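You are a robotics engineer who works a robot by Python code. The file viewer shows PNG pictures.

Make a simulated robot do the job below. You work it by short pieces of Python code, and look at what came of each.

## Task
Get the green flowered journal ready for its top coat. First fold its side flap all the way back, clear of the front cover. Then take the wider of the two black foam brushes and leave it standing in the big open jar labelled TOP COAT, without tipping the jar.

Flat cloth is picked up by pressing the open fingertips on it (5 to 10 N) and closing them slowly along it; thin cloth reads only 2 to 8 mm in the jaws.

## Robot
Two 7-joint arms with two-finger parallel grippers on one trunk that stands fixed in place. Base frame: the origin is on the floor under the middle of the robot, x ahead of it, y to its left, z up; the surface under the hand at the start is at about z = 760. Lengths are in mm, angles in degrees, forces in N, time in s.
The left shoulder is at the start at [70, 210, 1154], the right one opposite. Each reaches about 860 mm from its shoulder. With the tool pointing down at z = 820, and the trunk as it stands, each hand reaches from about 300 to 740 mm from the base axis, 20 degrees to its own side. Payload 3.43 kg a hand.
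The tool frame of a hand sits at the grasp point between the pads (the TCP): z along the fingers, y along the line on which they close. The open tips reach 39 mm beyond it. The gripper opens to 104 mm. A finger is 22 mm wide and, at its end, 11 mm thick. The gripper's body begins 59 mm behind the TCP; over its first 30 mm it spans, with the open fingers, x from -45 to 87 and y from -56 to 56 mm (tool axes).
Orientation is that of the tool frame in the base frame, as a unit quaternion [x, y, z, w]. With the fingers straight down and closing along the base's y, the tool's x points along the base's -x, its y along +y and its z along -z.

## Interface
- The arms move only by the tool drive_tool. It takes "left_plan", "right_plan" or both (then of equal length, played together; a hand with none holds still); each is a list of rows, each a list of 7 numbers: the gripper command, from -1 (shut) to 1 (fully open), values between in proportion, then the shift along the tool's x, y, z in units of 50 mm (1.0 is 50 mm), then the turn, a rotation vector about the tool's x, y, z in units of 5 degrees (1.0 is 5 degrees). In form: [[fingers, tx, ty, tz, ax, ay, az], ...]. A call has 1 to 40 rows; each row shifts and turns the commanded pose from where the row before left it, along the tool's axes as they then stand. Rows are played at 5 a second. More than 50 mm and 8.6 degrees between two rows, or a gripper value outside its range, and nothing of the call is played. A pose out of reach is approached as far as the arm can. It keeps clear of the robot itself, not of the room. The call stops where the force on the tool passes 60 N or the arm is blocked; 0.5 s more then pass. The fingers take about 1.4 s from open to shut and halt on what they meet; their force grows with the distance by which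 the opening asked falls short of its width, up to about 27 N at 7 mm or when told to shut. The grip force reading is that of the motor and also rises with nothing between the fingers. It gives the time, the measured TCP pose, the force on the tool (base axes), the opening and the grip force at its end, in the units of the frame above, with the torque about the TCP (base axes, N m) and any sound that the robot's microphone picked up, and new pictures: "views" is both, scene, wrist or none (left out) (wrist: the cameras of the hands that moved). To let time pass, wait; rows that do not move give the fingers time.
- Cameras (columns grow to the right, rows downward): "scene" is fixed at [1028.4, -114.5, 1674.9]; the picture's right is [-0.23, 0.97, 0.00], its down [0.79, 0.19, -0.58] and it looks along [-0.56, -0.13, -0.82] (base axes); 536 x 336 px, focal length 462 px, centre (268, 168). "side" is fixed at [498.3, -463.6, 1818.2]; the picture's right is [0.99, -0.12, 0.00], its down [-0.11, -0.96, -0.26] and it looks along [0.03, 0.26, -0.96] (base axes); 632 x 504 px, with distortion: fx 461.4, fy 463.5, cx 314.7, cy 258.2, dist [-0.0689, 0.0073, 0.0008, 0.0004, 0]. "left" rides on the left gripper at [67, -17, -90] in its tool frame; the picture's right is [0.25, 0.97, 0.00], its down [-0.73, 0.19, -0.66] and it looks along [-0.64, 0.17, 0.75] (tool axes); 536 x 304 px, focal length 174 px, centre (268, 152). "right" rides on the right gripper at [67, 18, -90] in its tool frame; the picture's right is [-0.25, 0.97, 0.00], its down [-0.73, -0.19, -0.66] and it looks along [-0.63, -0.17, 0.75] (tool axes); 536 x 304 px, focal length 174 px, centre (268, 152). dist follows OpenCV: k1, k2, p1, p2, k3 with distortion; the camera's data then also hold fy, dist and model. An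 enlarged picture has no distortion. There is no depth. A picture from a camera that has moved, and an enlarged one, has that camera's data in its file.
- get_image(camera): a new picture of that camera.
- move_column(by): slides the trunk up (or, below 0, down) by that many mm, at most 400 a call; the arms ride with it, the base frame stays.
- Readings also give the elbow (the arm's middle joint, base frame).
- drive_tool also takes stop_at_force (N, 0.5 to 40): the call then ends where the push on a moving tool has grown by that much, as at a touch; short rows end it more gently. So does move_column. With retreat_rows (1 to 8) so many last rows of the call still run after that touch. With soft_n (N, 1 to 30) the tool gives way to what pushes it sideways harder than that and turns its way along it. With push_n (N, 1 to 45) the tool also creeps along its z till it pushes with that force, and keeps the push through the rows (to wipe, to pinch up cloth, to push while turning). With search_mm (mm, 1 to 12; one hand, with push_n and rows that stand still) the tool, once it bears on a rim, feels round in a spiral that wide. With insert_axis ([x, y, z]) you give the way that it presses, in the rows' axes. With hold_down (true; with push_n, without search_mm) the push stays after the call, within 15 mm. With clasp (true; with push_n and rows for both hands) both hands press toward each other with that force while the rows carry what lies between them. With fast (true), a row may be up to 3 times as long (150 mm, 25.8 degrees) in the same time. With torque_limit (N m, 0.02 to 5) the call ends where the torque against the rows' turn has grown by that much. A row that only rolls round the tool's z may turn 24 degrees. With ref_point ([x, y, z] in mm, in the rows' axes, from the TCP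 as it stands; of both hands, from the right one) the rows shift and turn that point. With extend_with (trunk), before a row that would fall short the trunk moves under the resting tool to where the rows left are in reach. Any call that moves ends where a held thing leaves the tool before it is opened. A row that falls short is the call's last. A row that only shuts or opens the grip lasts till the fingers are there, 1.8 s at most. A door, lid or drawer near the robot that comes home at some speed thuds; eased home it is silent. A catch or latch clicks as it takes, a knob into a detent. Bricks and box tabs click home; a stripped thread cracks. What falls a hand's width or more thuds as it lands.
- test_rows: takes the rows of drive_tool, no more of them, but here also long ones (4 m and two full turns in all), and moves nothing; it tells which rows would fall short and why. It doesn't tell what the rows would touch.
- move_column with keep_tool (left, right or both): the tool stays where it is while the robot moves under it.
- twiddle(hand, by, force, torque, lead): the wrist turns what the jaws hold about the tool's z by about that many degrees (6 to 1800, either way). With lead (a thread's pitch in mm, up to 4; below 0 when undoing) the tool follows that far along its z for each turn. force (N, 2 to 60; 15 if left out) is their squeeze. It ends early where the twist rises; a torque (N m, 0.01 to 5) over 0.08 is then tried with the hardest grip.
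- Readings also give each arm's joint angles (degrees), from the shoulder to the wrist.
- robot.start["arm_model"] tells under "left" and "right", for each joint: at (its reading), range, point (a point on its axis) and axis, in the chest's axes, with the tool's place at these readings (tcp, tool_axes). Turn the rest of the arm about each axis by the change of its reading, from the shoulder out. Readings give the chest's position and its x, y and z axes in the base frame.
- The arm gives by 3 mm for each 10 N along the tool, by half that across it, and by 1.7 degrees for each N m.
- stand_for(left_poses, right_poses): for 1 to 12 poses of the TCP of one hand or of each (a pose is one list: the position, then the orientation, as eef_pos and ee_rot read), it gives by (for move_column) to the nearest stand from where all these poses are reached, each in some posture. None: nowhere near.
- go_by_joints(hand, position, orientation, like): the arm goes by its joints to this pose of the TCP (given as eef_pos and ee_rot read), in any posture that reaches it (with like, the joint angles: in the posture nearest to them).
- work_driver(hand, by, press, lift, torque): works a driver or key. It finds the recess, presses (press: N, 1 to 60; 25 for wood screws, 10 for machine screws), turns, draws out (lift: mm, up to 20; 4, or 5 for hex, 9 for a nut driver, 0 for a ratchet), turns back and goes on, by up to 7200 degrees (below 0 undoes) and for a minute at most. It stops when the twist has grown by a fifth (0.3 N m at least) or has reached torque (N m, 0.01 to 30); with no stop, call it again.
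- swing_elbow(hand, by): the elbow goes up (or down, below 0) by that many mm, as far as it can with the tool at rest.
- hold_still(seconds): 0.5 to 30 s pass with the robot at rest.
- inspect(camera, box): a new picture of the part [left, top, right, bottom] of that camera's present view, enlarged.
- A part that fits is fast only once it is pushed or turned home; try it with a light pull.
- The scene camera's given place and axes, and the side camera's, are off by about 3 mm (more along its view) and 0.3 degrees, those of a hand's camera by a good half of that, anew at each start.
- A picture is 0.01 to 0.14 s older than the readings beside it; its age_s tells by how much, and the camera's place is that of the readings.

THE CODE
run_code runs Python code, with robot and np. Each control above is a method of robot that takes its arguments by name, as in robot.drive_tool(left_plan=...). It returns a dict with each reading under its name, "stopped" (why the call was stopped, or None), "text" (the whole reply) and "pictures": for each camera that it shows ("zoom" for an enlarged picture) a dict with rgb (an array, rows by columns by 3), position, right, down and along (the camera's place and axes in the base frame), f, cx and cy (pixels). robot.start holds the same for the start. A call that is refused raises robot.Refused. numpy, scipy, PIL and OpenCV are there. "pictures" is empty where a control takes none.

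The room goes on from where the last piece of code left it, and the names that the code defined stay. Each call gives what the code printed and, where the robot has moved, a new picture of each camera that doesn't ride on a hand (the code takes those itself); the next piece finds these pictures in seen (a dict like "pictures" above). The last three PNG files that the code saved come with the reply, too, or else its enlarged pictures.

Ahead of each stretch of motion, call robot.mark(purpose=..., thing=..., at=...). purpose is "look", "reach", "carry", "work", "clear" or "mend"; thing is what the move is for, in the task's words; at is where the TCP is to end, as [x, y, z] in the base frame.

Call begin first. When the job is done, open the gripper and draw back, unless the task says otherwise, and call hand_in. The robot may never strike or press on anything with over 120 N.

Request:
begin()

```text
The code runs in /workdir/runs/start0.
time_s: 0.0
left_eef_pos: [513.7, -37.5, 1125.7]
left_ee_rot: [0.001, 1.0, 0.001, 0.0]
left_force: [0.7, 0.3, -0.7]
left_torque: [-0.01, 0.02, -0.01]
left_finger_gap: 104.0
left_grasp_force: 0.1
left_joint angles: [144.8, -10.2, -138.3, 80.6, -35.3, 61.4, -171.9]
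left_elbow: [285.4, 127.8, 1425.1]
right_eef_pos: [474.2, -394.5, 1166.4]
right_ee_rot: [0.001, 1.0, 0.001, 0.001]
right_force: [-0.3, -0.1, -0.8]
right_torque: [-0.04, 0.0, 0.0]
right_finger_gap: 103.8
right_grasp_force: 0.0
right_joint angles: [-25.7, 146.4, 26.7, 84.8, -81.4, 49.6, 115.5]
right_elbow: [224.9, -391.5, 1414.1]
trunk travel left (down, up): [-649.0, 291.0]
chest position: [4.4, -1.4, 1153.3]
chest axes: [[1.0, -0.0002, -0.0037], [0.0002, 1.0, 0.0018], [0.0037, -0.0018, 1.0]]
at 0 s; pictures: scene, side
```

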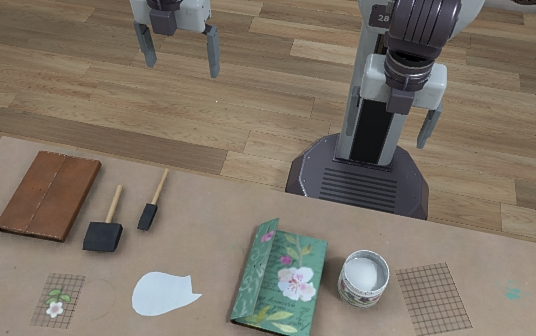

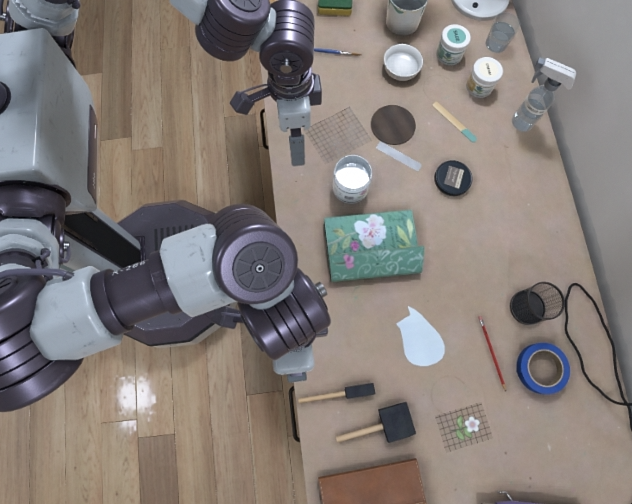

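```python
from PIL import Image
import json
print(robot.start.keys())
print({k:(v if k!='pictures' else None) for k,v in robot.start.items() if k not in('text',)})
for k,p in robot.start['pictures'].items():
    print(k,{a:b for a,b in p.items() if a!='rgb'})
def save(pic,name,scale=1):
    im=Image.fromarray(pic['rgb'])
    if scale!=1: im=im.resize((im.width*scale,im.height*scale),Image.LANCZOS)
    im.save(name)
Z={}
def zoom(cam,box,name):
    r=robot.inspect(camera=cam,box=box)
    p=r['pictures']['zoom']; Z[name]=p
    save(p,name+'.png')
    print(name,p['rgb'].shape,{a:b for a,b in p.items() if a!='rgb'})
    return p
zoom('scene',[215,200,345,336],'j_scene')
zoom('side',[310,190,440,300],'j_side')
zoom('scene',[325,235,405,315],'jar_scene')
```

```text
dict_keys(['stopped', 'text', 'time_s', 'left_eef_pos', 'left_ee_rot', 'left_force', 'left_torque', 'left_finger_gap', 'left_grasp_force', 'left_joint angles', 'left_elbow', 'right_eef_pos', 'right_ee_rot', 'right_force', 'right_torque', 'right_finger_gap', 'right_grasp_force', 'right_joint angles', 'right_elbow', 'trunk travel left (down, up)', 'chest position', 'chest axes', 'pictures', 'arm_model'])
{'stopped': None, 'time_s': 0.0, 'left_eef_pos': [513.7, -37.5, 1125.7], 'left_ee_rot': [0.001, 1.0, 0.001, 0.0], 'left_force': [0.7, 0.3, -0.7], 'left_torque': [-0.01, 0.02, -0.01], 'left_finger_gap': 104.0, 'left_grasp_force': 0.1, 'left_joint angles': [144.8, -10.2, -138.3, 80.6, -35.3, 61.4, -171.9], 'left_elbow': [285.4, 127.8, 1425.1], 'right_eef_pos': [474.2, -394.5, 1166.4], 'right_ee_rot': [0.001, 1.0, 0.001, 0.001], 'right_force': [-0.3, -0.1, -0.8], 'right_torque': [-0.04, 0.0, 0.0], 'right_finger_gap': 103.8, 'right_grasp_force': 0.0, 'right_joint angles': [-25.7, 146.4, 26.7, 84.8, -81.4, 49.6, 115.5],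 'right_elbow': [224.9, -391.5, 1414.1], 'trunk travel left (down, up)': [-649.0, 291.0], 'chest position': [4.4, -1.4, 1153.3], 'chest axes': [[1.0, -0.0002, -0.0037], [0.0002, 1.0, 0.0018], [0.0037, -0.0018, 1.0]], 'pictures': None, 'arm_model': {'left': {'at': [144.81, -10.17, -138.32, 80.63, -35.32, 61.36, -171.89], 'range': [[-66.0, 170.0], [-23.0, 147.0], [-147.0, 147.0], [2.0, 144.0], [-84.0, 84.0], [-115.0, 115.0], [-172.0, 172.0]], 'point': [[65.7, 140.9, 0.2], [65.7, 211.6, 0.1], [125.8, 193.0, 86.1], [282.6, 129.6, 270.8], [437.2, -23.1, 211.6], [503.2, -32.6, 175.8], [503.6, -32.8, 120.8]], 'axis': [[0.0, -1.0, 0.0018], [-0.8194, 0.001, 0.5732], [-0.5642, 0.1751, -0.8068], [0.6205, 0.7346, -0.2745], [-0.468, 0.066, -0.8812], [0.1424, 0.9898, -0.0015], [-0.0072, 0.0026, 1.0]], 'slides': [False, False, False, False, False, False, False], 'tcp': [504.7, -33.2, -23.7], 'tool_axes': [[-1.0, 0.0013, -0.0072], [0.0013, 1.0, -0.0026], [0.0072, -0.0026, -1.0]]}, 'right': {'at': [-25.72, 146.39, 26.72, 84.78, -81.36, 49.58, 115.54], 'range': [[-66.0, 170.0], [-23.0, 147.0], [-147.0, 147.0], [2.0, 144.0], [-84.0, 84.0], [-115.0, 115.0], [-172.0, 172.0]], 'point': [[65.7, -136.7, 0.7], [65.7, -207.4, 0.9], [103.9, -266.2, 81.1], [220.8, -392.2, 263.3], [439.3, -337.9, 266.0], [464.5, -390.0, 217.1], [464.8, -390.1, 162.1]], 'axis': [[0.0, -1.0, 0.0018], [-0.9025, 0.0008, 0.4307], [0.3587, -0.5522, 0.7526], [-0.1929, 0.7451, 0.6385], [0.2742, -0.5839, 0.7641], [0.9025, 0.4306, 0.0053], [0.0066, -0.0017, -1.0]], 'slides': [False, False, False, False, False, False, False], 'tcp': [465.8, -390.4, 17.6], 'tool_axes': [[-1.0, 0.0005, -0.0066], [0.0005, 1.0, -0.0017], [0.0066, -0.0017, -1.0]]}}}
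scene {'position': array([1028.4, -114.5, 1674.9]), 'right': array([-0.2309,  0.973 ,  0.    ]), 'down': array([ 0.794 ,  0.1884, -0.578 ]), 'along': array([-0.5623, -0.1334, -0.8161]), 'f': 461.6, 'cx': 268.0, 'cy': 168.0, 'age_s': 0.072}
right {'position': array([ 406.9, -377.4, 1255.6]), 'right': array([0.2528, 0.9675, 0.0029]), 'down': array([ 0.7295, -0.1926,  0.6563]), 'along': array([ 0.6355, -0.1637, -0.7545]), 'f': 174.2, 'cx': 268.0, 'cy': 152.0, 'age_s': 0.038}
left {'position': array([ 445.9,  -53.8, 1215.9]), 'right': array([-0.2505,  0.9682,  0.0022]), 'down': array([0.7304, 0.1874, 0.6569]), 'along': array([ 0.6356,  0.1661, -0.754 ]), 'f': 174.2, 'cx': 268.0, 'cy': 152.0, 'age_s': 0.029}
side {'position': array([ 498.3, -463.6, 1818.2]), 'right': array([ 0.993 , -0.1184,  0.    ]), 'down': array([-0.1142, -0.9577, -0.264 ]), 'along': array([ 0.0313,  0.2621, -0.9645]), 'f': 461.4, 'cx': 314.7, 'cy': 258.2, 'fy': 463.5, 'dist': array([-0.0689,  0.0073,  0.0008,  0.0004,  0.    ]), 'model': 'radial', 'age_s': 0.095}
j_scene (336, 536, 3) {'position': array([1028.4, -114.5, 1674.9]), 'right': array([-0.2309,  0.973 ,  0.    ]), 'down': array([ 0.794 ,  0.1884, -0.578 ]), 'along': array([-0.5623, -0.1334, -0.8161]), 'f': 1140.4, 'cx': 238.4, 'cy': -79.1, 'age_s': 0.072}
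j_side (504, 632, 3) {'position': array([ 498.3, -463.6, 1818.2]), 'right': array([ 0.993 , -0.1184,  0.    ]), 'down': array([-0.1142, -0.9577, -0.264 ]), 'along': array([ 0.0313,  0.2621, -0.9645]), 'f': 2112.0, 'cx': 38.0, 'cy': 312.9, 'age_s': 0.095}
jar_scene (336, 536, 3) {'position': array([1028.4, -114.5, 1674.9]), 'right': array([-0.2309,  0.973 ,  0.    ]), 'down': array([ 0.794 ,  0.1884, -0.578 ]), 'along': array([-0.5623, -0.1334, -0.8161]), 'f': 1938.6, 'cx': -139.4, 'cy': -281.4, 'age_s': 0.072}
at 0 s; pictures: j_scene.png, j_side.png, jar_scene.png
```

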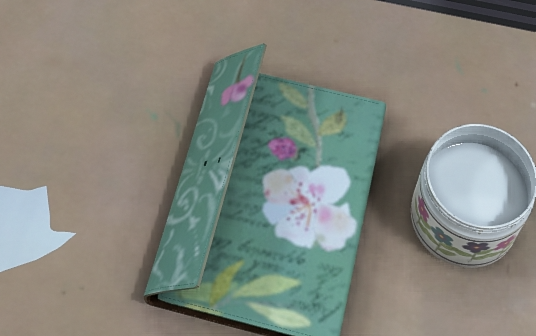

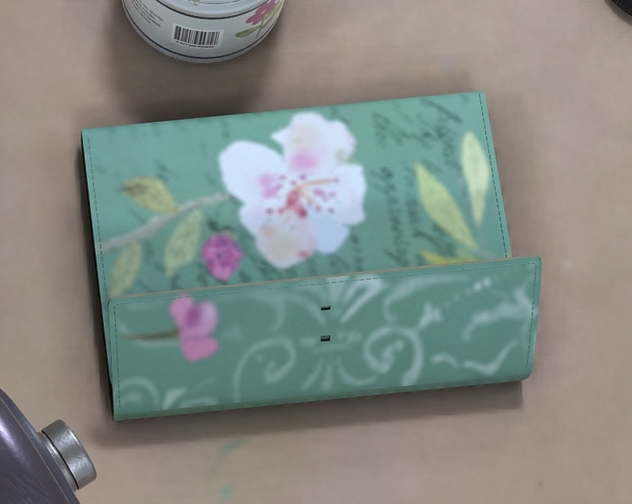

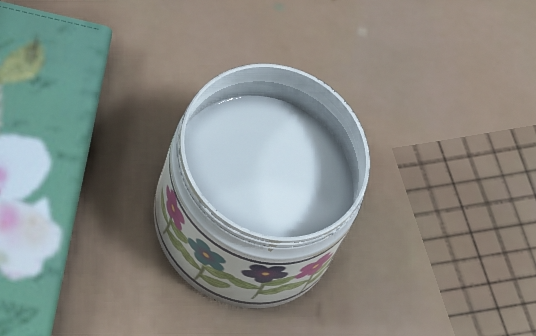

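```python
zoom('side',[360,0,520,110],'jars_side')
save(robot.start['pictures']['left'],'left0.png',2)
save(robot.start['pictures']['right'],'right0.png',2)
```

```text
jars_side (504, 632, 3) {'position': array([ 498.3, -463.6, 1818.2]), 'right': array([ 0.993 , -0.1184,  0.    ]), 'down': array([-0.1142, -0.9577, -0.264 ]), 'along': array([ 0.0313,  0.2621, -0.9645]), 'f': 1743.0, 'cx': -172.4, 'cy': 1033.0, 'age_s': 0.095}
at 0 s; pictures: jars_side.png, left0.png, right0.png
```

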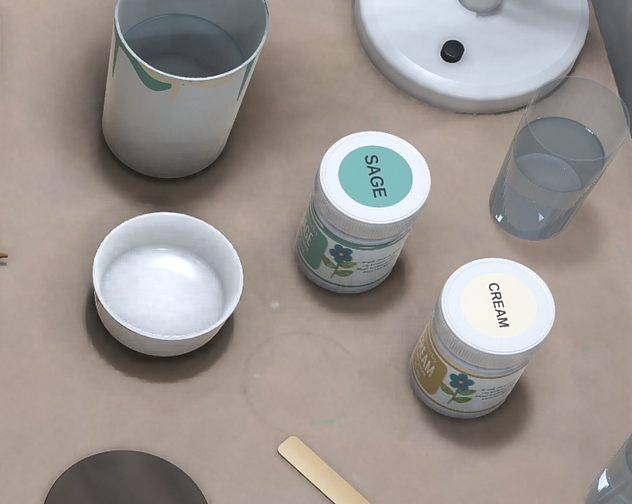

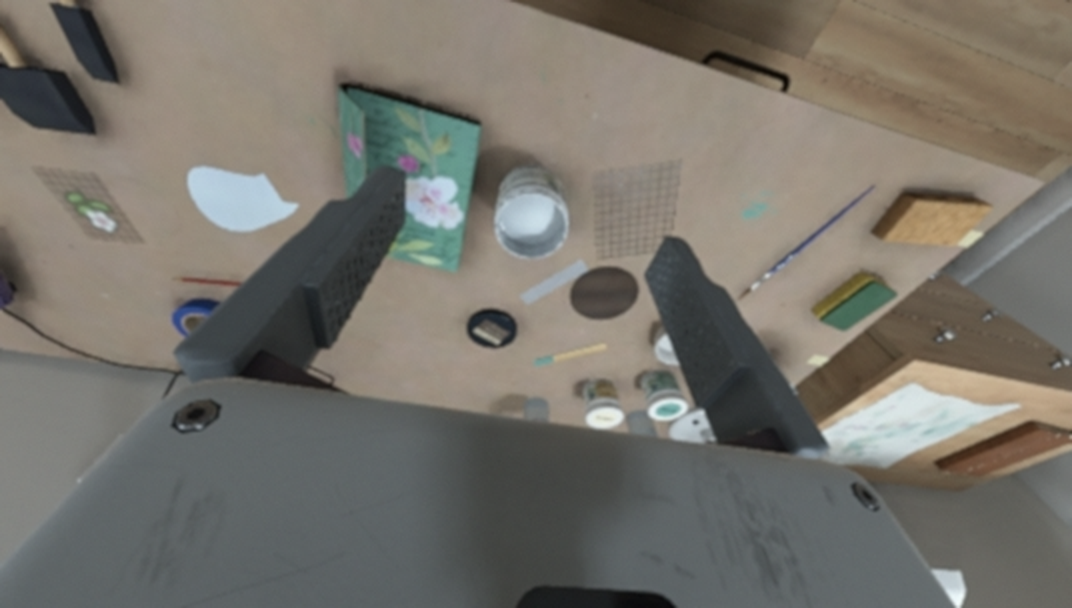

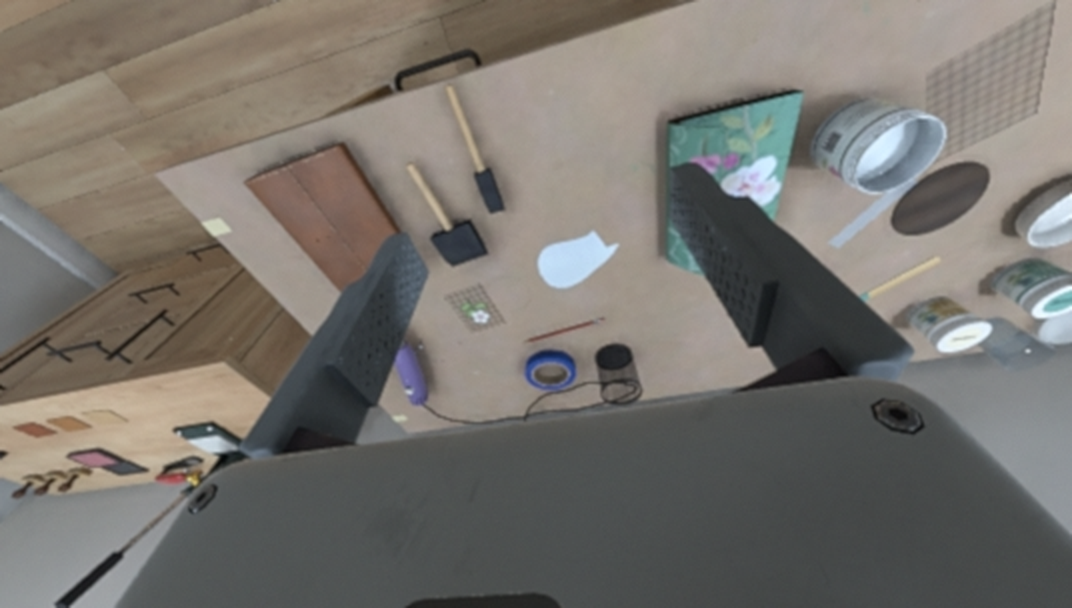

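```python
zoom('side',[290,365,430,465],'br_side')
zoom('scene',[70,160,190,260],'br_scene')
zoom('side',[315,145,395,215],'jar_side')
```

```text
br_side (504, 632, 3) {'position': array([ 498.3, -463.6, 1818.2]), 'right': array([ 0.993 , -0.1184,  0.    ]), 'down': array([-0.1142, -0.9577, -0.264 ]), 'along': array([ 0.0313,  0.2621, -0.9645]), 'f': 2048.2, 'cx': 111.3, 'cy': -449.3, 'age_s': 0.095}
br_scene (336, 536, 3) {'position': array([1028.4, -114.5, 1674.9]), 'right': array([-0.2309,  0.973 ,  0.    ]), 'down': array([ 0.794 ,  0.1884, -0.578 ]), 'along': array([-0.5623, -0.1334, -0.8161]), 'f': 1550.9, 'cx': 731.7, 'cy': 26.9, 'age_s': 0.072}
jar_side (504, 632, 3) {'position': array([ 498.3, -463.6, 1818.2]), 'right': array([ 0.993 , -0.1184,  0.    ]), 'down': array([-0.1142, -0.9577, -0.264 ]), 'along': array([ 0.0313,  0.2621, -0.9645]), 'f': 3302.9, 'cx': 25.7, 'cy': 812.2, 'age_s': 0.095}
at 0 s; pictures: br_side.png, br_scene.png, jar_side.png
```

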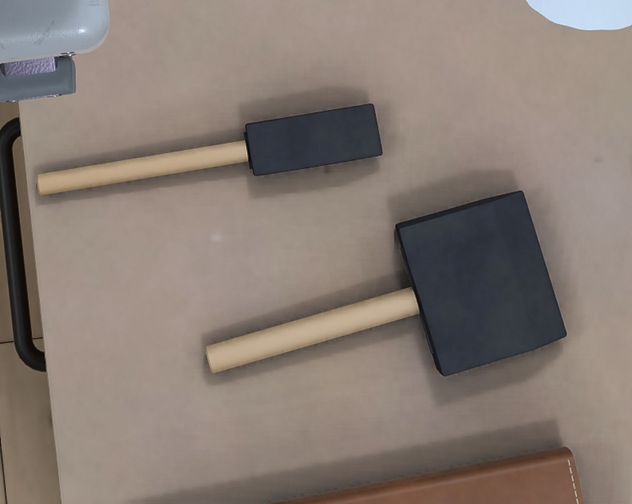

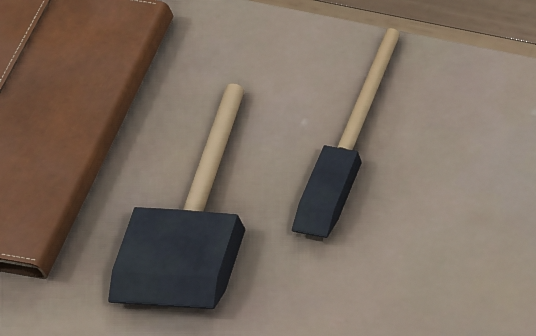

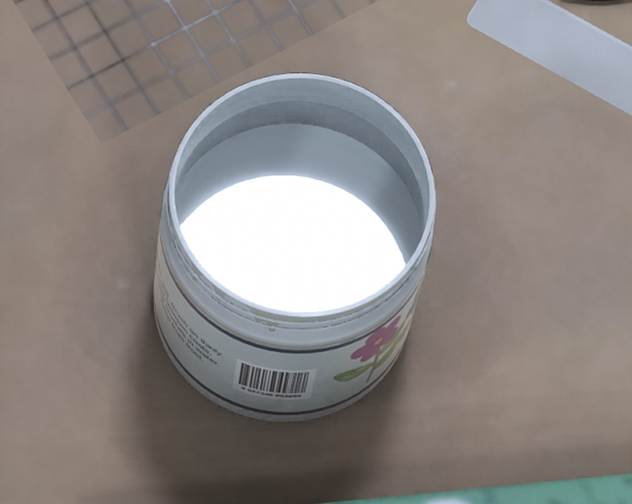

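```python
np.set_printoptions(precision=1,suppress=True)
def ray(p,u,v):
    d=p['along']+p['right']*(u-p['cx'])/p['f']+p['down']*(v-p['cy'])/p.get('fy',p['f'])
    return np.array(p['position'],float),d/np.linalg.norm(d)
def onz(p,u,v,z):
    o,d=ray(p,u,v); return o+d*(z-o[2])/d[2]
def tri(*obs):
    A=np.zeros((3,3));b=np.zeros(3);R=[]
    for p,u,v in obs:
        if isinstance(p,str): p=Z[p]
        o,d=ray(p,u,v);M=np.eye(3)-np.outer(d,d);A+=M;b+=M@o;R.append((o,M))
    x=np.linalg.solve(A,b)
    return x,[round(float(np.linalg.norm(M@(x-o))),1) for o,M in R]
def proj(p,X):
    if isinstance(p,str): p=Z[p]
    d=np.array(X,float)-p['position']
    z=d@p['along']
    return np.stack([p['cx']+p['f']*(d@p['right'])/z,p['cy']+p.get('fy',p['f'])*(d@p['down'])/z],-1)
print('flap tip near',tri(('j_scene',265,44),('j_side',108,298)))
print('flap tip far',tri(('j_scene',198,288),('j_side',541,257)))
print('flap hinge near',tri(('j_scene',217,62),('j_side',114,419)))
print('flap hinge far',tri(('j_scene',145,294),('j_side',529,378)))
print('cover spine near',tri(('j_scene',386,101),('j_side',82,130)))
print('brush end',tri(('br_scene',235,86),('br_side',209,359)))
print('brush neck',tri(('br_scene',195,210),('br_side',416,301)))
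print('brush tip L',tri(('br_scene',214,307),('br_side',523,191)))
print('brush tip R',tri(('br_scene',108,301),('br_side',567,335)))
print('brush base top L',tri(('br_scene',238,214),('br_side',399,229)))
print('brush base top R',tri(('br_scene',134,207),('br_side',444,376)))
print('small brush end',tri(('br_scene',393,30),('br_side',38,184)))
print('jar rim',tri(('jar_scene',274,153),('jar_side',302,195)))
zoom('left',[160,30,300,140],'j_left')
zoom('right',[320,30,480,140],'j_right')
zoom('scene',[220,285,290,336],'j_end')
```

```text
flap tip near (array([ 566.5, -197.3,  837.7]), [4.0, 4.0])
flap tip far (array([ 777.2, -201.2,  838.2]), [3.4, 3.4])
flap hinge near (array([ 564.2, -242.5,  780.5]), [1.7, 1.7])
flap hinge far (array([ 775.1, -247.1,  781.9]), [2.3, 2.3])
cover spine near (array([567.8, -90. , 783.3]), [3.1, 3.1])
brush end (array([ 532.7, -584.8,  770.4]), [2.5, 2.5])
brush neck (array([ 633.4, -568.6,  777. ]), [0.8, 0.8])
brush tip L (array([ 693.8, -526.2,  777.1]), [2.3, 2.3])
brush tip R (array([ 704.2, -594.1,  774.3]), [2.7, 2.7])
brush base top L (array([ 630.8, -536.3,  781.6]), [2.5, 2.5])
brush base top R (array([ 641.7, -604.1,  781.8]), [2.6, 2.6])
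small brush end (array([ 460.1, -495.9,  767.3]), [2.8, 2.8])
jar rim (array([644.6,  -8.6, 843.7]), [4.2, 4.2])
j_left (304, 536, 3) {'position': array([ 445.9,  -53.8, 1215.9]), 'right': array([-0.3,  1. ,  0. ]), 'down': array([0.7, 0.2, 0.7]), 'along': array([ 0.6,  0.2, -0.8]), 'f': 481.3, 'cx': 373.0, 'cy': 337.2, 'age_s': 0.029}
j_right (304, 536, 3) {'position': array([ 406.9, -377.4, 1255.6]), 'right': array([0.3, 1. , 0. ]), 'down': array([ 0.7, -0.2,  0.7]), 'along': array([ 0.6, -0.2, -0.8]), 'f': 481.3, 'cx': -96.8, 'cy': 337.2, 'age_s': 0.038}
j_end (336, 536, 3) {'position': array([1028.4, -114.5, 1674.9]), 'right': array([-0.2,  1. ,  0. ]), 'down': array([ 0.8,  0.2, -0.6]), 'along': array([-0.6, -0.1, -0.8]), 'f': 3041.0, 'cx': 353.6, 'cy': -770.8, 'age_s': 0.072}
at 0 s; pictures: j_left.png, j_right.png, j_end.png
```

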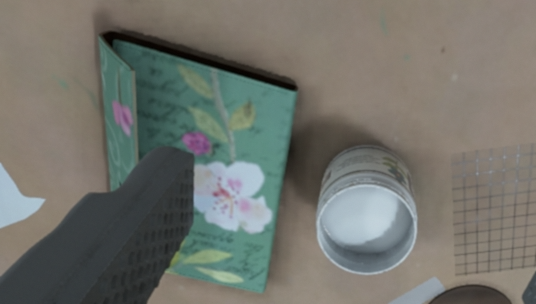

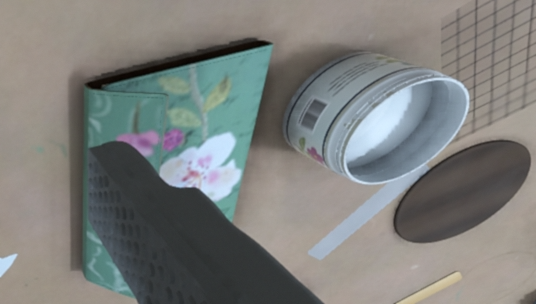

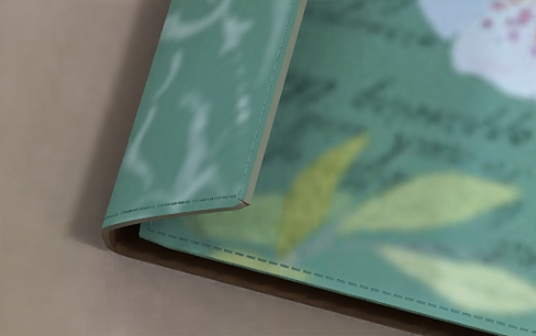

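```python
np.set_printoptions(precision=2,suppress=True)
def zoom(cam,box,name,scale=2):
    r=robot.inspect(camera=cam,box=box)
    p=r['pictures']['zoom']; Z[name]=p
    save(p,name+'.png',scale)
    return p
zoom('scene',[224,305,264,332],'j_end2')
zoom('left',[160,35,200,65],'j_left2')
zoom('side',[318,240,358,290],'j_side2')
```

```text
at 0 s; pictures: j_end2.png, j_left2.png, j_side2.png
```

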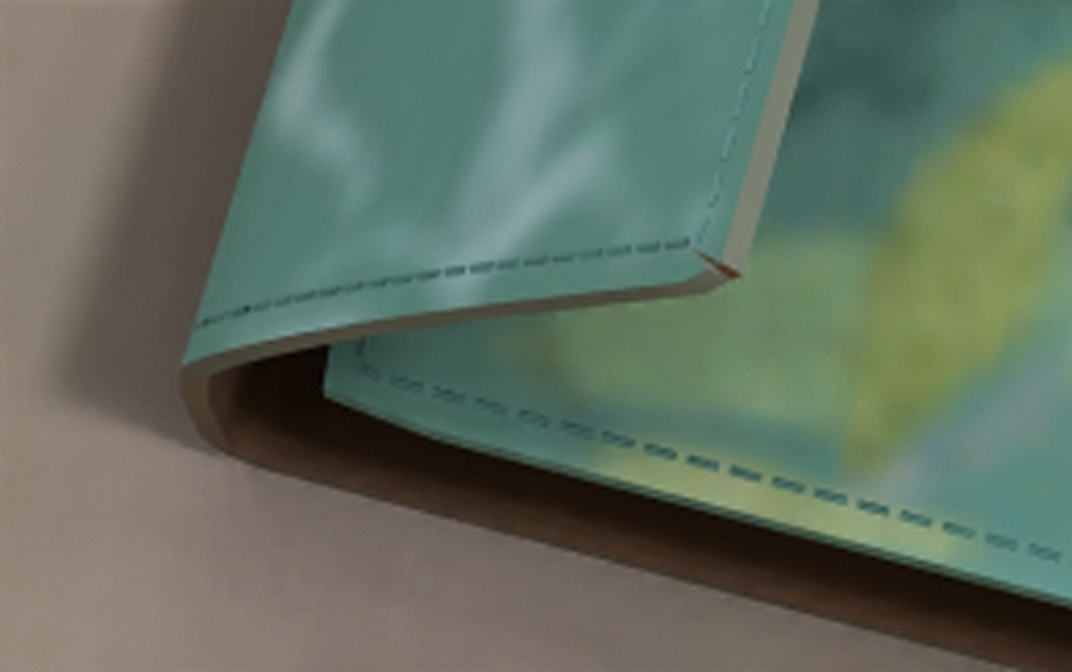

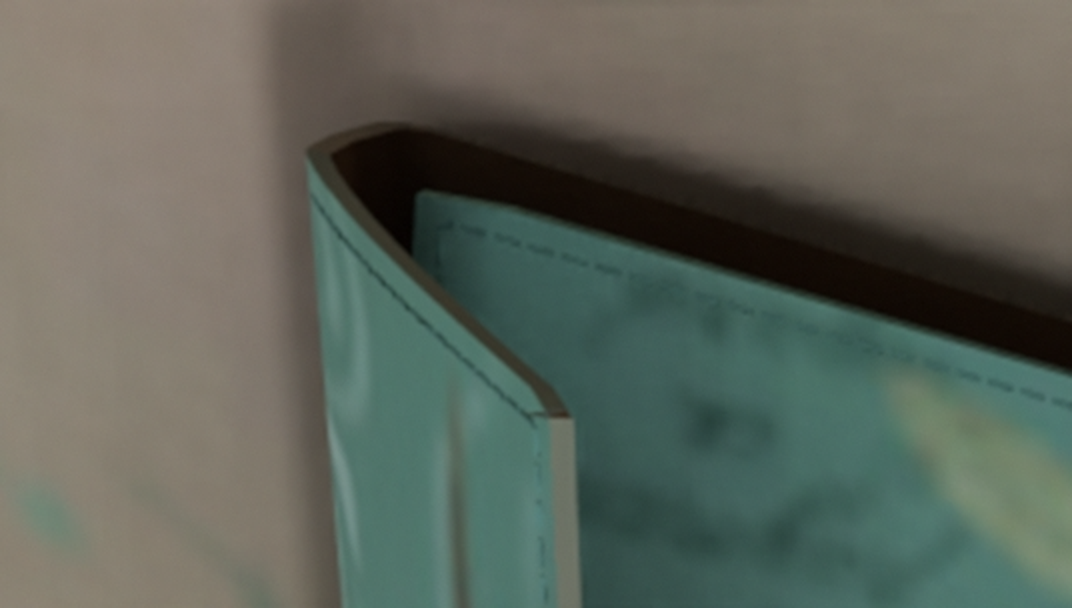

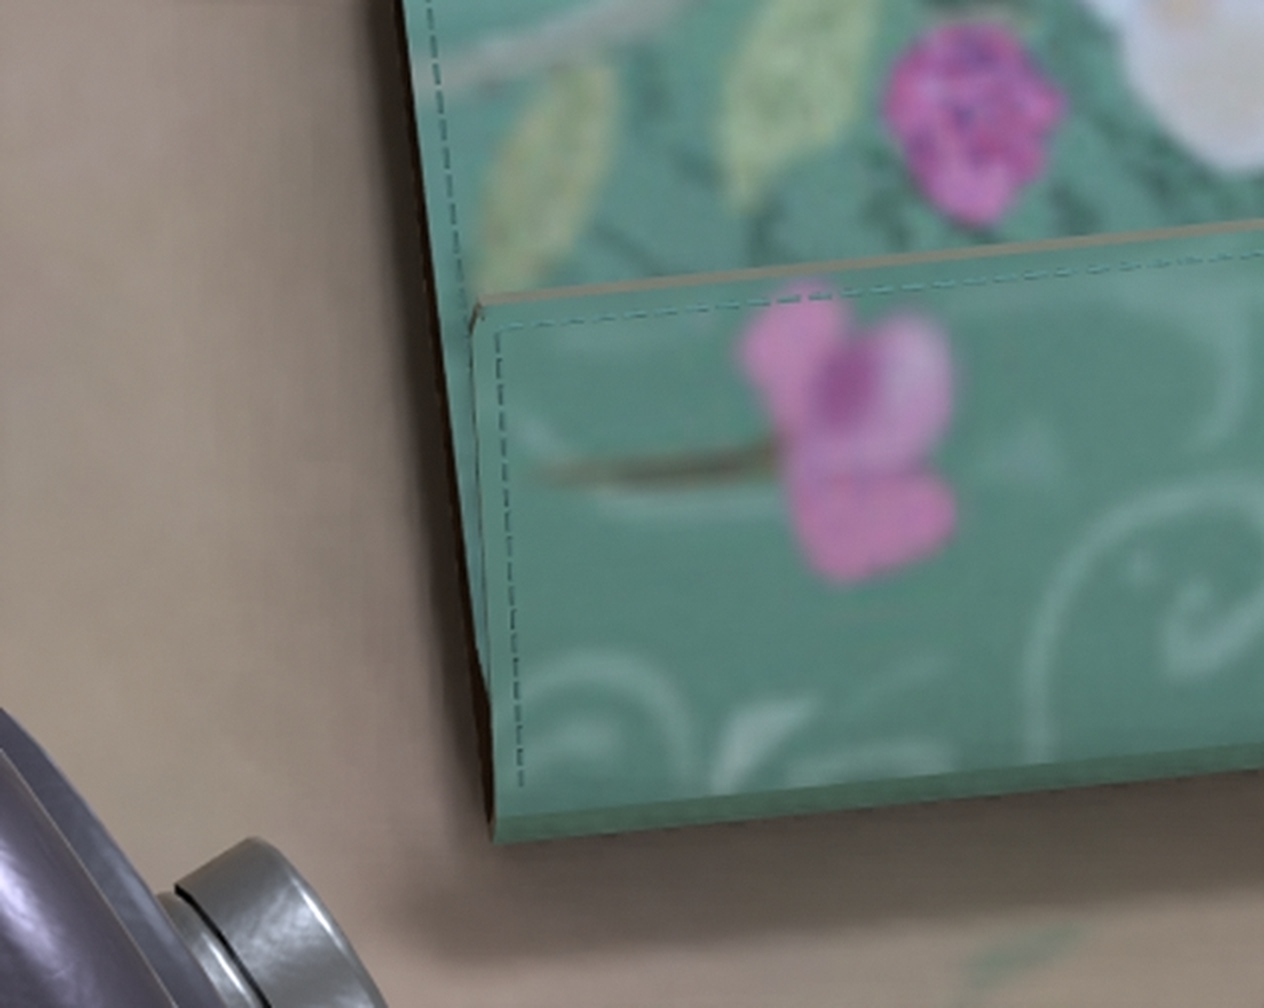

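```python
import cv2
from PIL import ImageDraw
P0=robot.start['pictures']
def projraw(p,X):
    d=np.array(X,float)-p['position'];z=d@p['along']
    x=d@p['right']/z;y=d@p['down']/z
    if 'dist' in p:
        k1,k2,p1,p2,k3=p['dist'];r2=x*x+y*y;k=1+k1*r2+k2*r2*r2
        x,y=x*k+2*p1*x*y+p2*(r2+2*x*x),y*k+p1*(r2+2*y*y)+2*p2*x*y
    return np.array([p['cx']+p['f']*x,p['cy']+p.get('fy',p['f'])*y])
def patch(cam,pic,X,half_mm=20,S=240):
    u,v=projraw(pic,X);H,W=pic['rgb'].shape[:2]
    if not(0<u<W and 0<v<H): return None
    w,h=W/12,H/12
    u=min(max(u,w),W-w);v=min(max(v,h),H-h)
    p=robot.inspect(camera=cam,box=[int(u-w),int(v-h),int(u+w),int(v+h)])['pictures']['zoom']
    c=proj(p,X);z=(np.array(X)-p['position'])@p['along']
    s=(S/2)/(half_mm*p['f']/z)
    # continuous coords: pixel centre = index+0.5
    M=np.array([[s,0,S/2-0.5-s*(c[0]-0.5)],[0,s,S/2-0.5-s*(c[1]-0.5)]])
    im=cv2.warpAffine(p['rgb'],M,(S,S),flags=cv2.INTER_CUBIC)
    q=dict(p);q['rgb']=im;q['f']=p['f']*s;q['cx']=S/2+s*(p['cx']-c[0]);q['cy']=S/2+s*(p['cy']-c[1]);q.pop('fy',None);q['cam']=cam
    return q
def montage(pts,cams,pics,name,half_mm=20,S=240):
    out=Image.new('RGB',(S*len(pts),S*len(cams)));D={}
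    for i,(n,X) in enumerate(pts.items()):
        for j,c in enumerate(cams):
            q=patch(c,pics[c],X,half_mm,S)
            if q is None: continue
            out.paste(Image.fromarray(q['rgb']),(i*S,j*S))
            q['cx']+=i*S;q['cy']+=j*S;D[n,c]=q
            ImageDraw.Draw(out).text((i*S+3,j*S+3),n+' '+c,fill=(255,255,0))
    out.save(name);return D
cams=['scene','side','left','right']
pt=onz(Z['j_scene'],76,233,760);print(pt)
D1=montage({'tipN':[566.5,-197.3,837.7],'spineN':[567.8,-90,783],'paper':pt,'btipL':[693.8,-526.2,777],'btipR':[704,-594,775]},cams,P0,'m1.png')
g=onz(Z['jar_scene'],413,163,760);print(g)
D2=montage({'tipF':[777.2,-201.2,838.2],'grid':g,'bend':[532.7,-584.8,770.4],'spineF':[778,-95,783],'hingeN':[564.2,-240,775]},cams,P0,'m2.png')
```

```text
[ 735.3  -321.47  760.  ]
[598.17  65.9  760.  ]
at 0 s; pictures: m1.png, m2.png
```

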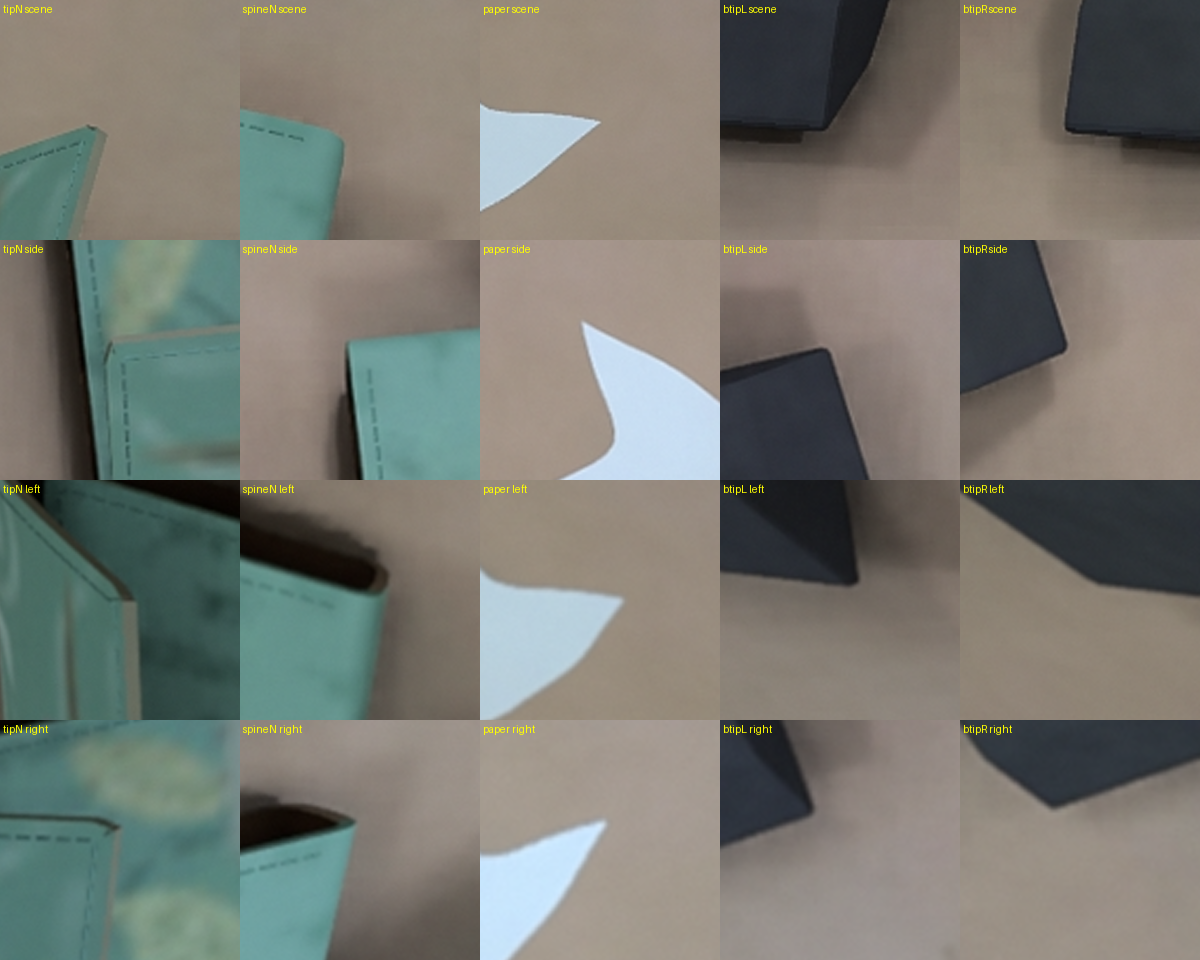

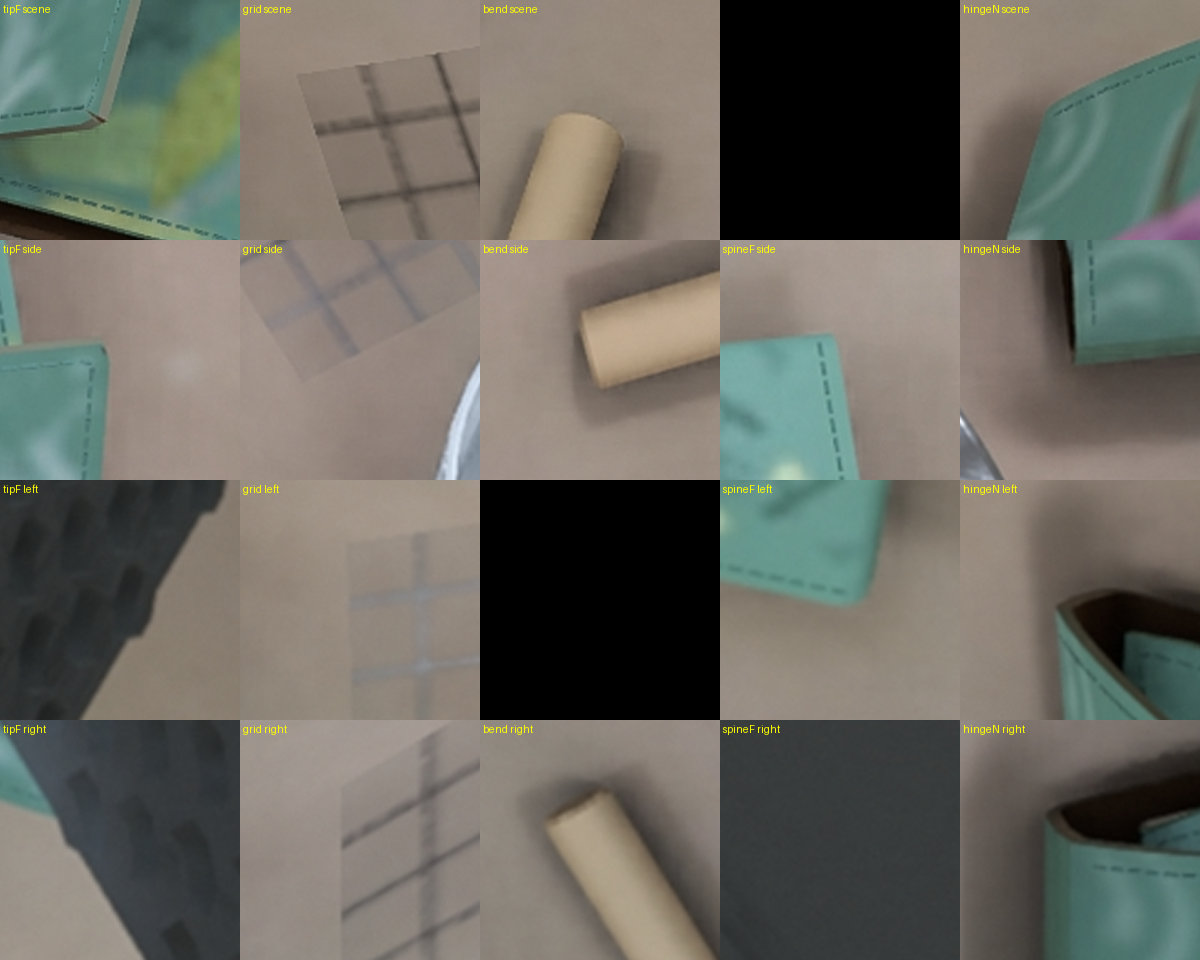

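```python
from scipy.optimize import least_squares
from scipy.spatial.transform import Rotation as Rot
OBS=[]
def add(name,D,key,**uv):
    for c,(u,v) in uv.items(): OBS.append((name,c,D[key,c],u,v))
add('tipN',D1,'tipN',scene=(107,133),side=(113,338),left=(136,601),right=(121,827))
add('paper',D1,'paper',scene=(601,122),side=(582,320),left=(625,599),right=(607,820))
add('btipL',D1,'btipL',scene=(826,128),side=(828,349),left=(857,584),right=(813,811))
add('btipR',D1,'btipR',scene=(1066,130),side=(1067,350),left=(1097,583),right=(1053,808))
add('tipF',D2,'tipF',scene=(106,121),side=(104,345))
add('g11',D2,'grid',scene=(383,119),side=(319,297),left=(421,596),right=(428,797))
add('g21',D2,'grid',scene=(408,193),side=(384,264),left=(423,666),right=(428,868))
add('bend',D2,'bend',scene=(590,135),side=(592,350),right=(578,809))
def corr(p,c):
    # c: 6 numbers in the camera's own axes
    B=np.stack([p['right'],p['down'],p['along']],1)
    B2=B@Rot.from_rotvec(np.radians(c[3:])).as_matrix()
    q=dict(p);q['position']=np.array(p['position'])+B@c[:3];q['right'],q['down'],q['along']=B2.T
    return q
SIG={'scene':[3,3,5,.3,.3,.3],'side':[3,3,5,.3,.3,.3],'left':[1.7,1.7,2.5,.2,.2,.2],'right':[1.7,1.7,2.5,.2,.2,.2]}
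def BA():
    global C,PT
    names=sorted({o[0] for o in OBS})
    X0=[tri(*[(o[2],o[3],o[4]) for o in OBS if o[0]==n])[0] for n in names]
    def f(x):
        cc={c:x[6*i:6*i+6] for i,c in enumerate(cams)};X=dict(zip(names,x[24:].reshape(-1,3)))
        r=[]
        for n,c,p,u,v in OBS:
            q=corr(p,cc[c]);z=(X[n]-q['position'])@q['along']
            r+=list((proj(q,X[n])-[u,v])*z/q['f']/0.4)
        for c in cams: r+=list(cc[c]/SIG[c])
        r+=[(X['paper'][2]-X['g11'][2])/0.4,(X['g21'][2]-X['g11'][2])/0.2]
        return np.array(r)
    s=least_squares(f,np.r_[np.zeros(24),np.ravel(X0)])
    C={c:s.x[6*i:6*i+6] for i,c in enumerate(cams)};PT=dict(zip(names,s.x[24:].reshape(-1,3)))
    sd=np.sqrt(np.diag(np.linalg.inv(s.jac.T@s.jac)))[24:].reshape(-1,3)
    print('cost',s.cost,'rms',np.sqrt(np.mean(s.fun[:2*len(OBS)]**2))*0.4)
    for c in cams: print(c,C[c])
    for n,e in zip(names,sd): print(n,PT[n],e)
BA()
```

```text
cost 6.075735289475715 rms 0.14415093814958466
scene [ 0.33  0.01 -4.08  0.18  0.16 -0.08]
side [-1.9   0.01 -0.24 -0.17  0.12  0.21]
left [-0.96 -0.37 -0.45  0.07 -0.04  0.01]
right [ 0.91  0.02  0.96 -0.08  0.09 -0.13]
bend [ 530.04 -586.6   766.47] [1.89 2.39 3.53]
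btipL [ 691.5  -528.43  772.82] [2.15 2.13 3.22]
btipR [ 701.66 -596.74  770.44] [2.23 2.42 3.29]
g11 [593.84  73.77 760.41] [1.92 2.09 3.21]
g21 [605.44  78.63 760.37] [1.94 2.11 3.21]
paper [ 732.88 -318.78  760.34] [2.19 1.57 3.2 ]
tipF [ 775.22 -201.53  836.17] [2.22 1.47 2.84]
tipN [ 565.47 -196.46  837.09] [1.7  1.35 2.75]
at 0 s; pictures: none, as the robot has not moved
```

```python
def cp(p,cam): return corr(p,C[cam])
def onplane(p,u,v,X0,n):
    o,d=ray(p,u,v);return o+d*((np.array(X0)-o)@n)/(d@n)
ax=PT['tipF']-PT['tipN'];ax[2]=0;ax/=np.linalg.norm(ax);print('axis',np.degrees(np.arctan2(ax[1],ax[0])))
p=cp(Z['j_end2'],'scene')
for n,uv in dict(tipin=(743,276),tipout=(722,262),in1=(700,294),mid=(400,332),kneein=(212,375),kneeout=(182,368),s1=(185,410),s2=(220,452),b1=(270,472),b2=(880,660),cov0=(325,395),cov1=(430,432),cov2=(1060,600)).items():
    print(n,onplane(p,uv[0]/2,uv[1]/2,PT['tipF']+ax*1,ax))
p=cp(Z['j_left2'],'left')
for n,uv in dict(tipin=(572,417),tipout=(550,417),mid=(400,245),kneein=(332,158),kneeout=(307,152),s1=(350,128),s2=(395,122),b1=(450,138),b2=(1060,320),cov0=(418,192),cov1=(510,205),cov2=(1060,368)).items():
    print(n,onplane(p,uv[0]/2,uv[1]/2,PT['tipN']-ax*1,ax))
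D3=montage({'head':[665,-568,772],'jar':[643,-8,810]},cams,P0,'m3.png',half_mm=75,S=500)
im=Image.open('m3.png');im.crop((0,0,1000,1000)).save('m3a.png');im.crop((0,1000,1000,2000)).save('m3b.png')
import os;os.remove('m3.png')
```

```text
axis -1.3868421803661983
tipin [ 776.24 -200.54  839.69]
tipout [ 776.2  -202.08  841.65]
in1 [ 776.16 -204.    832.78]
mid [ 775.56 -228.47  804.08]
kneein [ 775.17 -244.94  780.12]
kneeout [ 775.11 -247.4   779.84]
s1 [ 775.09 -247.9   768.89]
s2 [ 775.15 -245.59  760.07]
b1 [ 775.25 -241.56  758.28]
b2 [ 776.46 -191.54  751.79]
cov0 [ 775.39 -235.62  782.82]
cov1 [ 775.59 -227.25  780.5 ]
cov2 [ 776.82 -176.75  780.74]
tipin [ 564.5  -195.38  839.91]
tipout [ 564.46 -196.74  841.65]
mid [ 563.79 -224.61  804.12]
kneein [ 563.42 -239.78  782.28]
kneeout [ 563.37 -242.05  782.78]
s1 [ 563.35 -242.86  769.95]
s2 [ 563.39 -241.02  762.89]
b1 [ 563.53 -235.42  762.67]
b2 [ 565.1  -170.45  761.85]
cov0 [ 563.65 -230.16  785.09]
cov1 [ 563.83 -222.8   780.12]
cov2 [ 565.21 -165.85  779.51]
at 0 s; pictures: m3a.png, m3b.png
```

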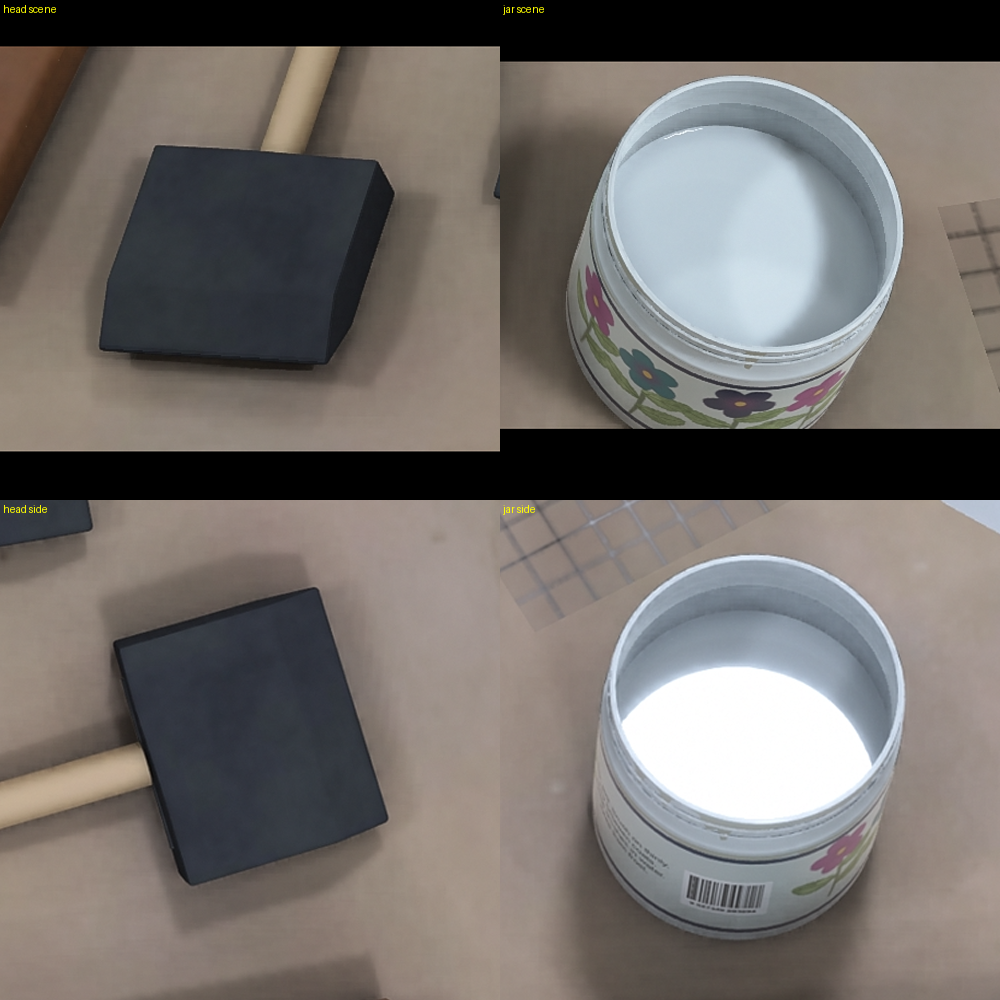

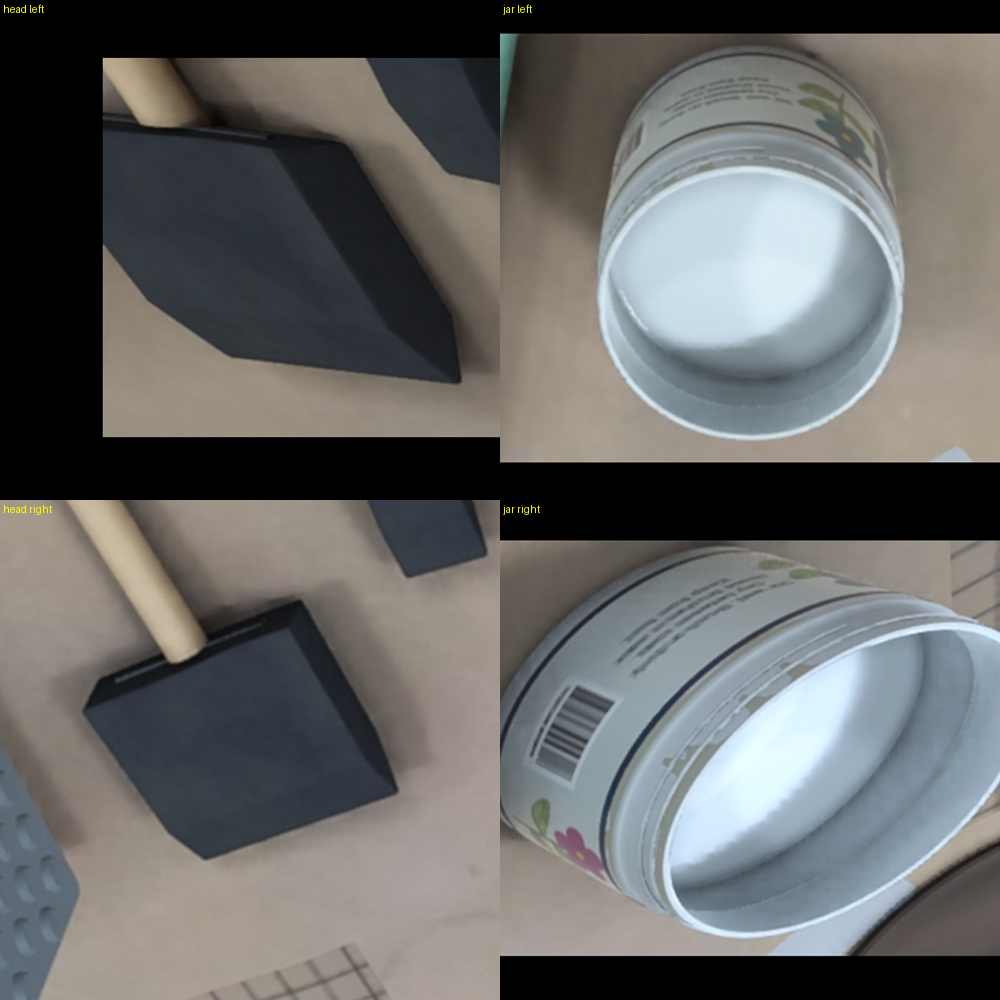

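```python
def Q(D,k,c): return cp(D[k,c],c)
def T(D,k,**uv): return tri(*[(Q(D,k,c),u,v) for c,(u,v) in uv.items()])
print('base top L',T(D3,'head',scene=(377,161),side=(120,650),left=(273,1148),right=(290,1627)))
print('base top R',T(D3,'head',scene=(155,145),side=(190,886),right=(83,1711)))
print('base bot L',T(D3,'head',scene=(395,193),side=(113,641),left=(346,1143),right=(301,1600)))
print('base bot R',T(D3,'head',side=(179,872),right=(100,1679)))
print('tipL',T(D3,'head',scene=(329,362),side=(317,587),left=(461,1382),right=(398,1791)))
print('tipR',T(D3,'head',scene=(99,349),side=(388,821),left=(231,1357),right=(205,1859)))
print('neck',T(D3,'head',side=(146,764),right=(186,1650)))
rim={'scene':[(740,75),(607,196),(903,228),(770,349),(650,107),(860,130),(650,295),(870,311)],
 'side':[(755,555),(610,685),(905,692),(757,824),(655,590),(862,595),(655,786),(862,786)],
 'left':[(750,1166),(599,1300),(902,1305),(750,1440),(642,1207),(858,1207),(642,1399),(858,1399)]}
def f(x):
    r=[]
    for c,l in rim.items():
        for u,v in l: r.append(np.linalg.norm(onz(Q(D3,'jar',c),u,v,x[2])[:2]-x[:2])-x[3])
    return r
s=least_squares(f,[643,-8,843,42]);print(s.x,s.fun);JAR=s.x
def circ(c,z,r,n=90): 
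    t=np.linspace(0,2*np.pi,n);return np.stack([c[0]+r*np.cos(t),c[1]+r*np.sin(t),z+0*t],1)
out=Image.new('RGB',(1000,1000))
for j,c in enumerate(cams):
    q=Q(D3,'jar',c);im=Image.fromarray(q['rgb']);d=ImageDraw.Draw(im)
    for z,r,col in[(JAR[2],JAR[3],'red'),(JAR[2],JAR[3]-2,'blue'),(763,45,'yellow'),(812,43,'green')]:
        for u,v in proj(q,circ(JAR,z,r))-[500,500*j]: d.ellipse([u-.7,v-.7,u+.7,v+.7],fill=col)
    out.paste(im,(500*(j%2),500*(j//2)))
out.save('jarfit.png')
p=zoom('right',[400,45,460,80],'lab');Image.fromarray(p['rgb'][::-1,::-1]).resize((1072,608),Image.LANCZOS).save('lab.png')
p=zoom('scene',[335,262,400,312],'lab2')
```

```text
base top L (array([ 628.42, -538.11,  779.51]), [0.4, 0.2, 0.2, 0.7])
base top R (array([ 638.69, -606.36,  778.86]), [0.5, 0.2, 0.4])
base bot L (array([ 629.25, -537.02,  761.36]), [0.2, 0.4, 0.1, 0.2])
base bot R (array([ 638.13, -604.3 ,  762.1 ]), [0.0, 0.0])
tipL (array([ 691.24, -528.12,  772.92]), [0.3, 0.3, 0.1, 0.3])
tipR (array([ 701.74, -596.89,  770.16]), [0.3, 0.3, 0.4, 0.3])
neck (array([ 632.02, -572.21,  770.25]), [0.2, 0.2])
[643.15  -8.99 846.13  42.66] [-0.08  0.25  0.11 -0.54 -0.54 -0.31 -0.3  -0.22 -0.16  0.03  0.3   0.08
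  0.04  0.48  0.48  0.12  0.15 -0.25  0.1   0.17 -0.15  0.21  0.18 -0.14]
at 0 s; pictures: jarfit.png, lab.png, lab2.png
```

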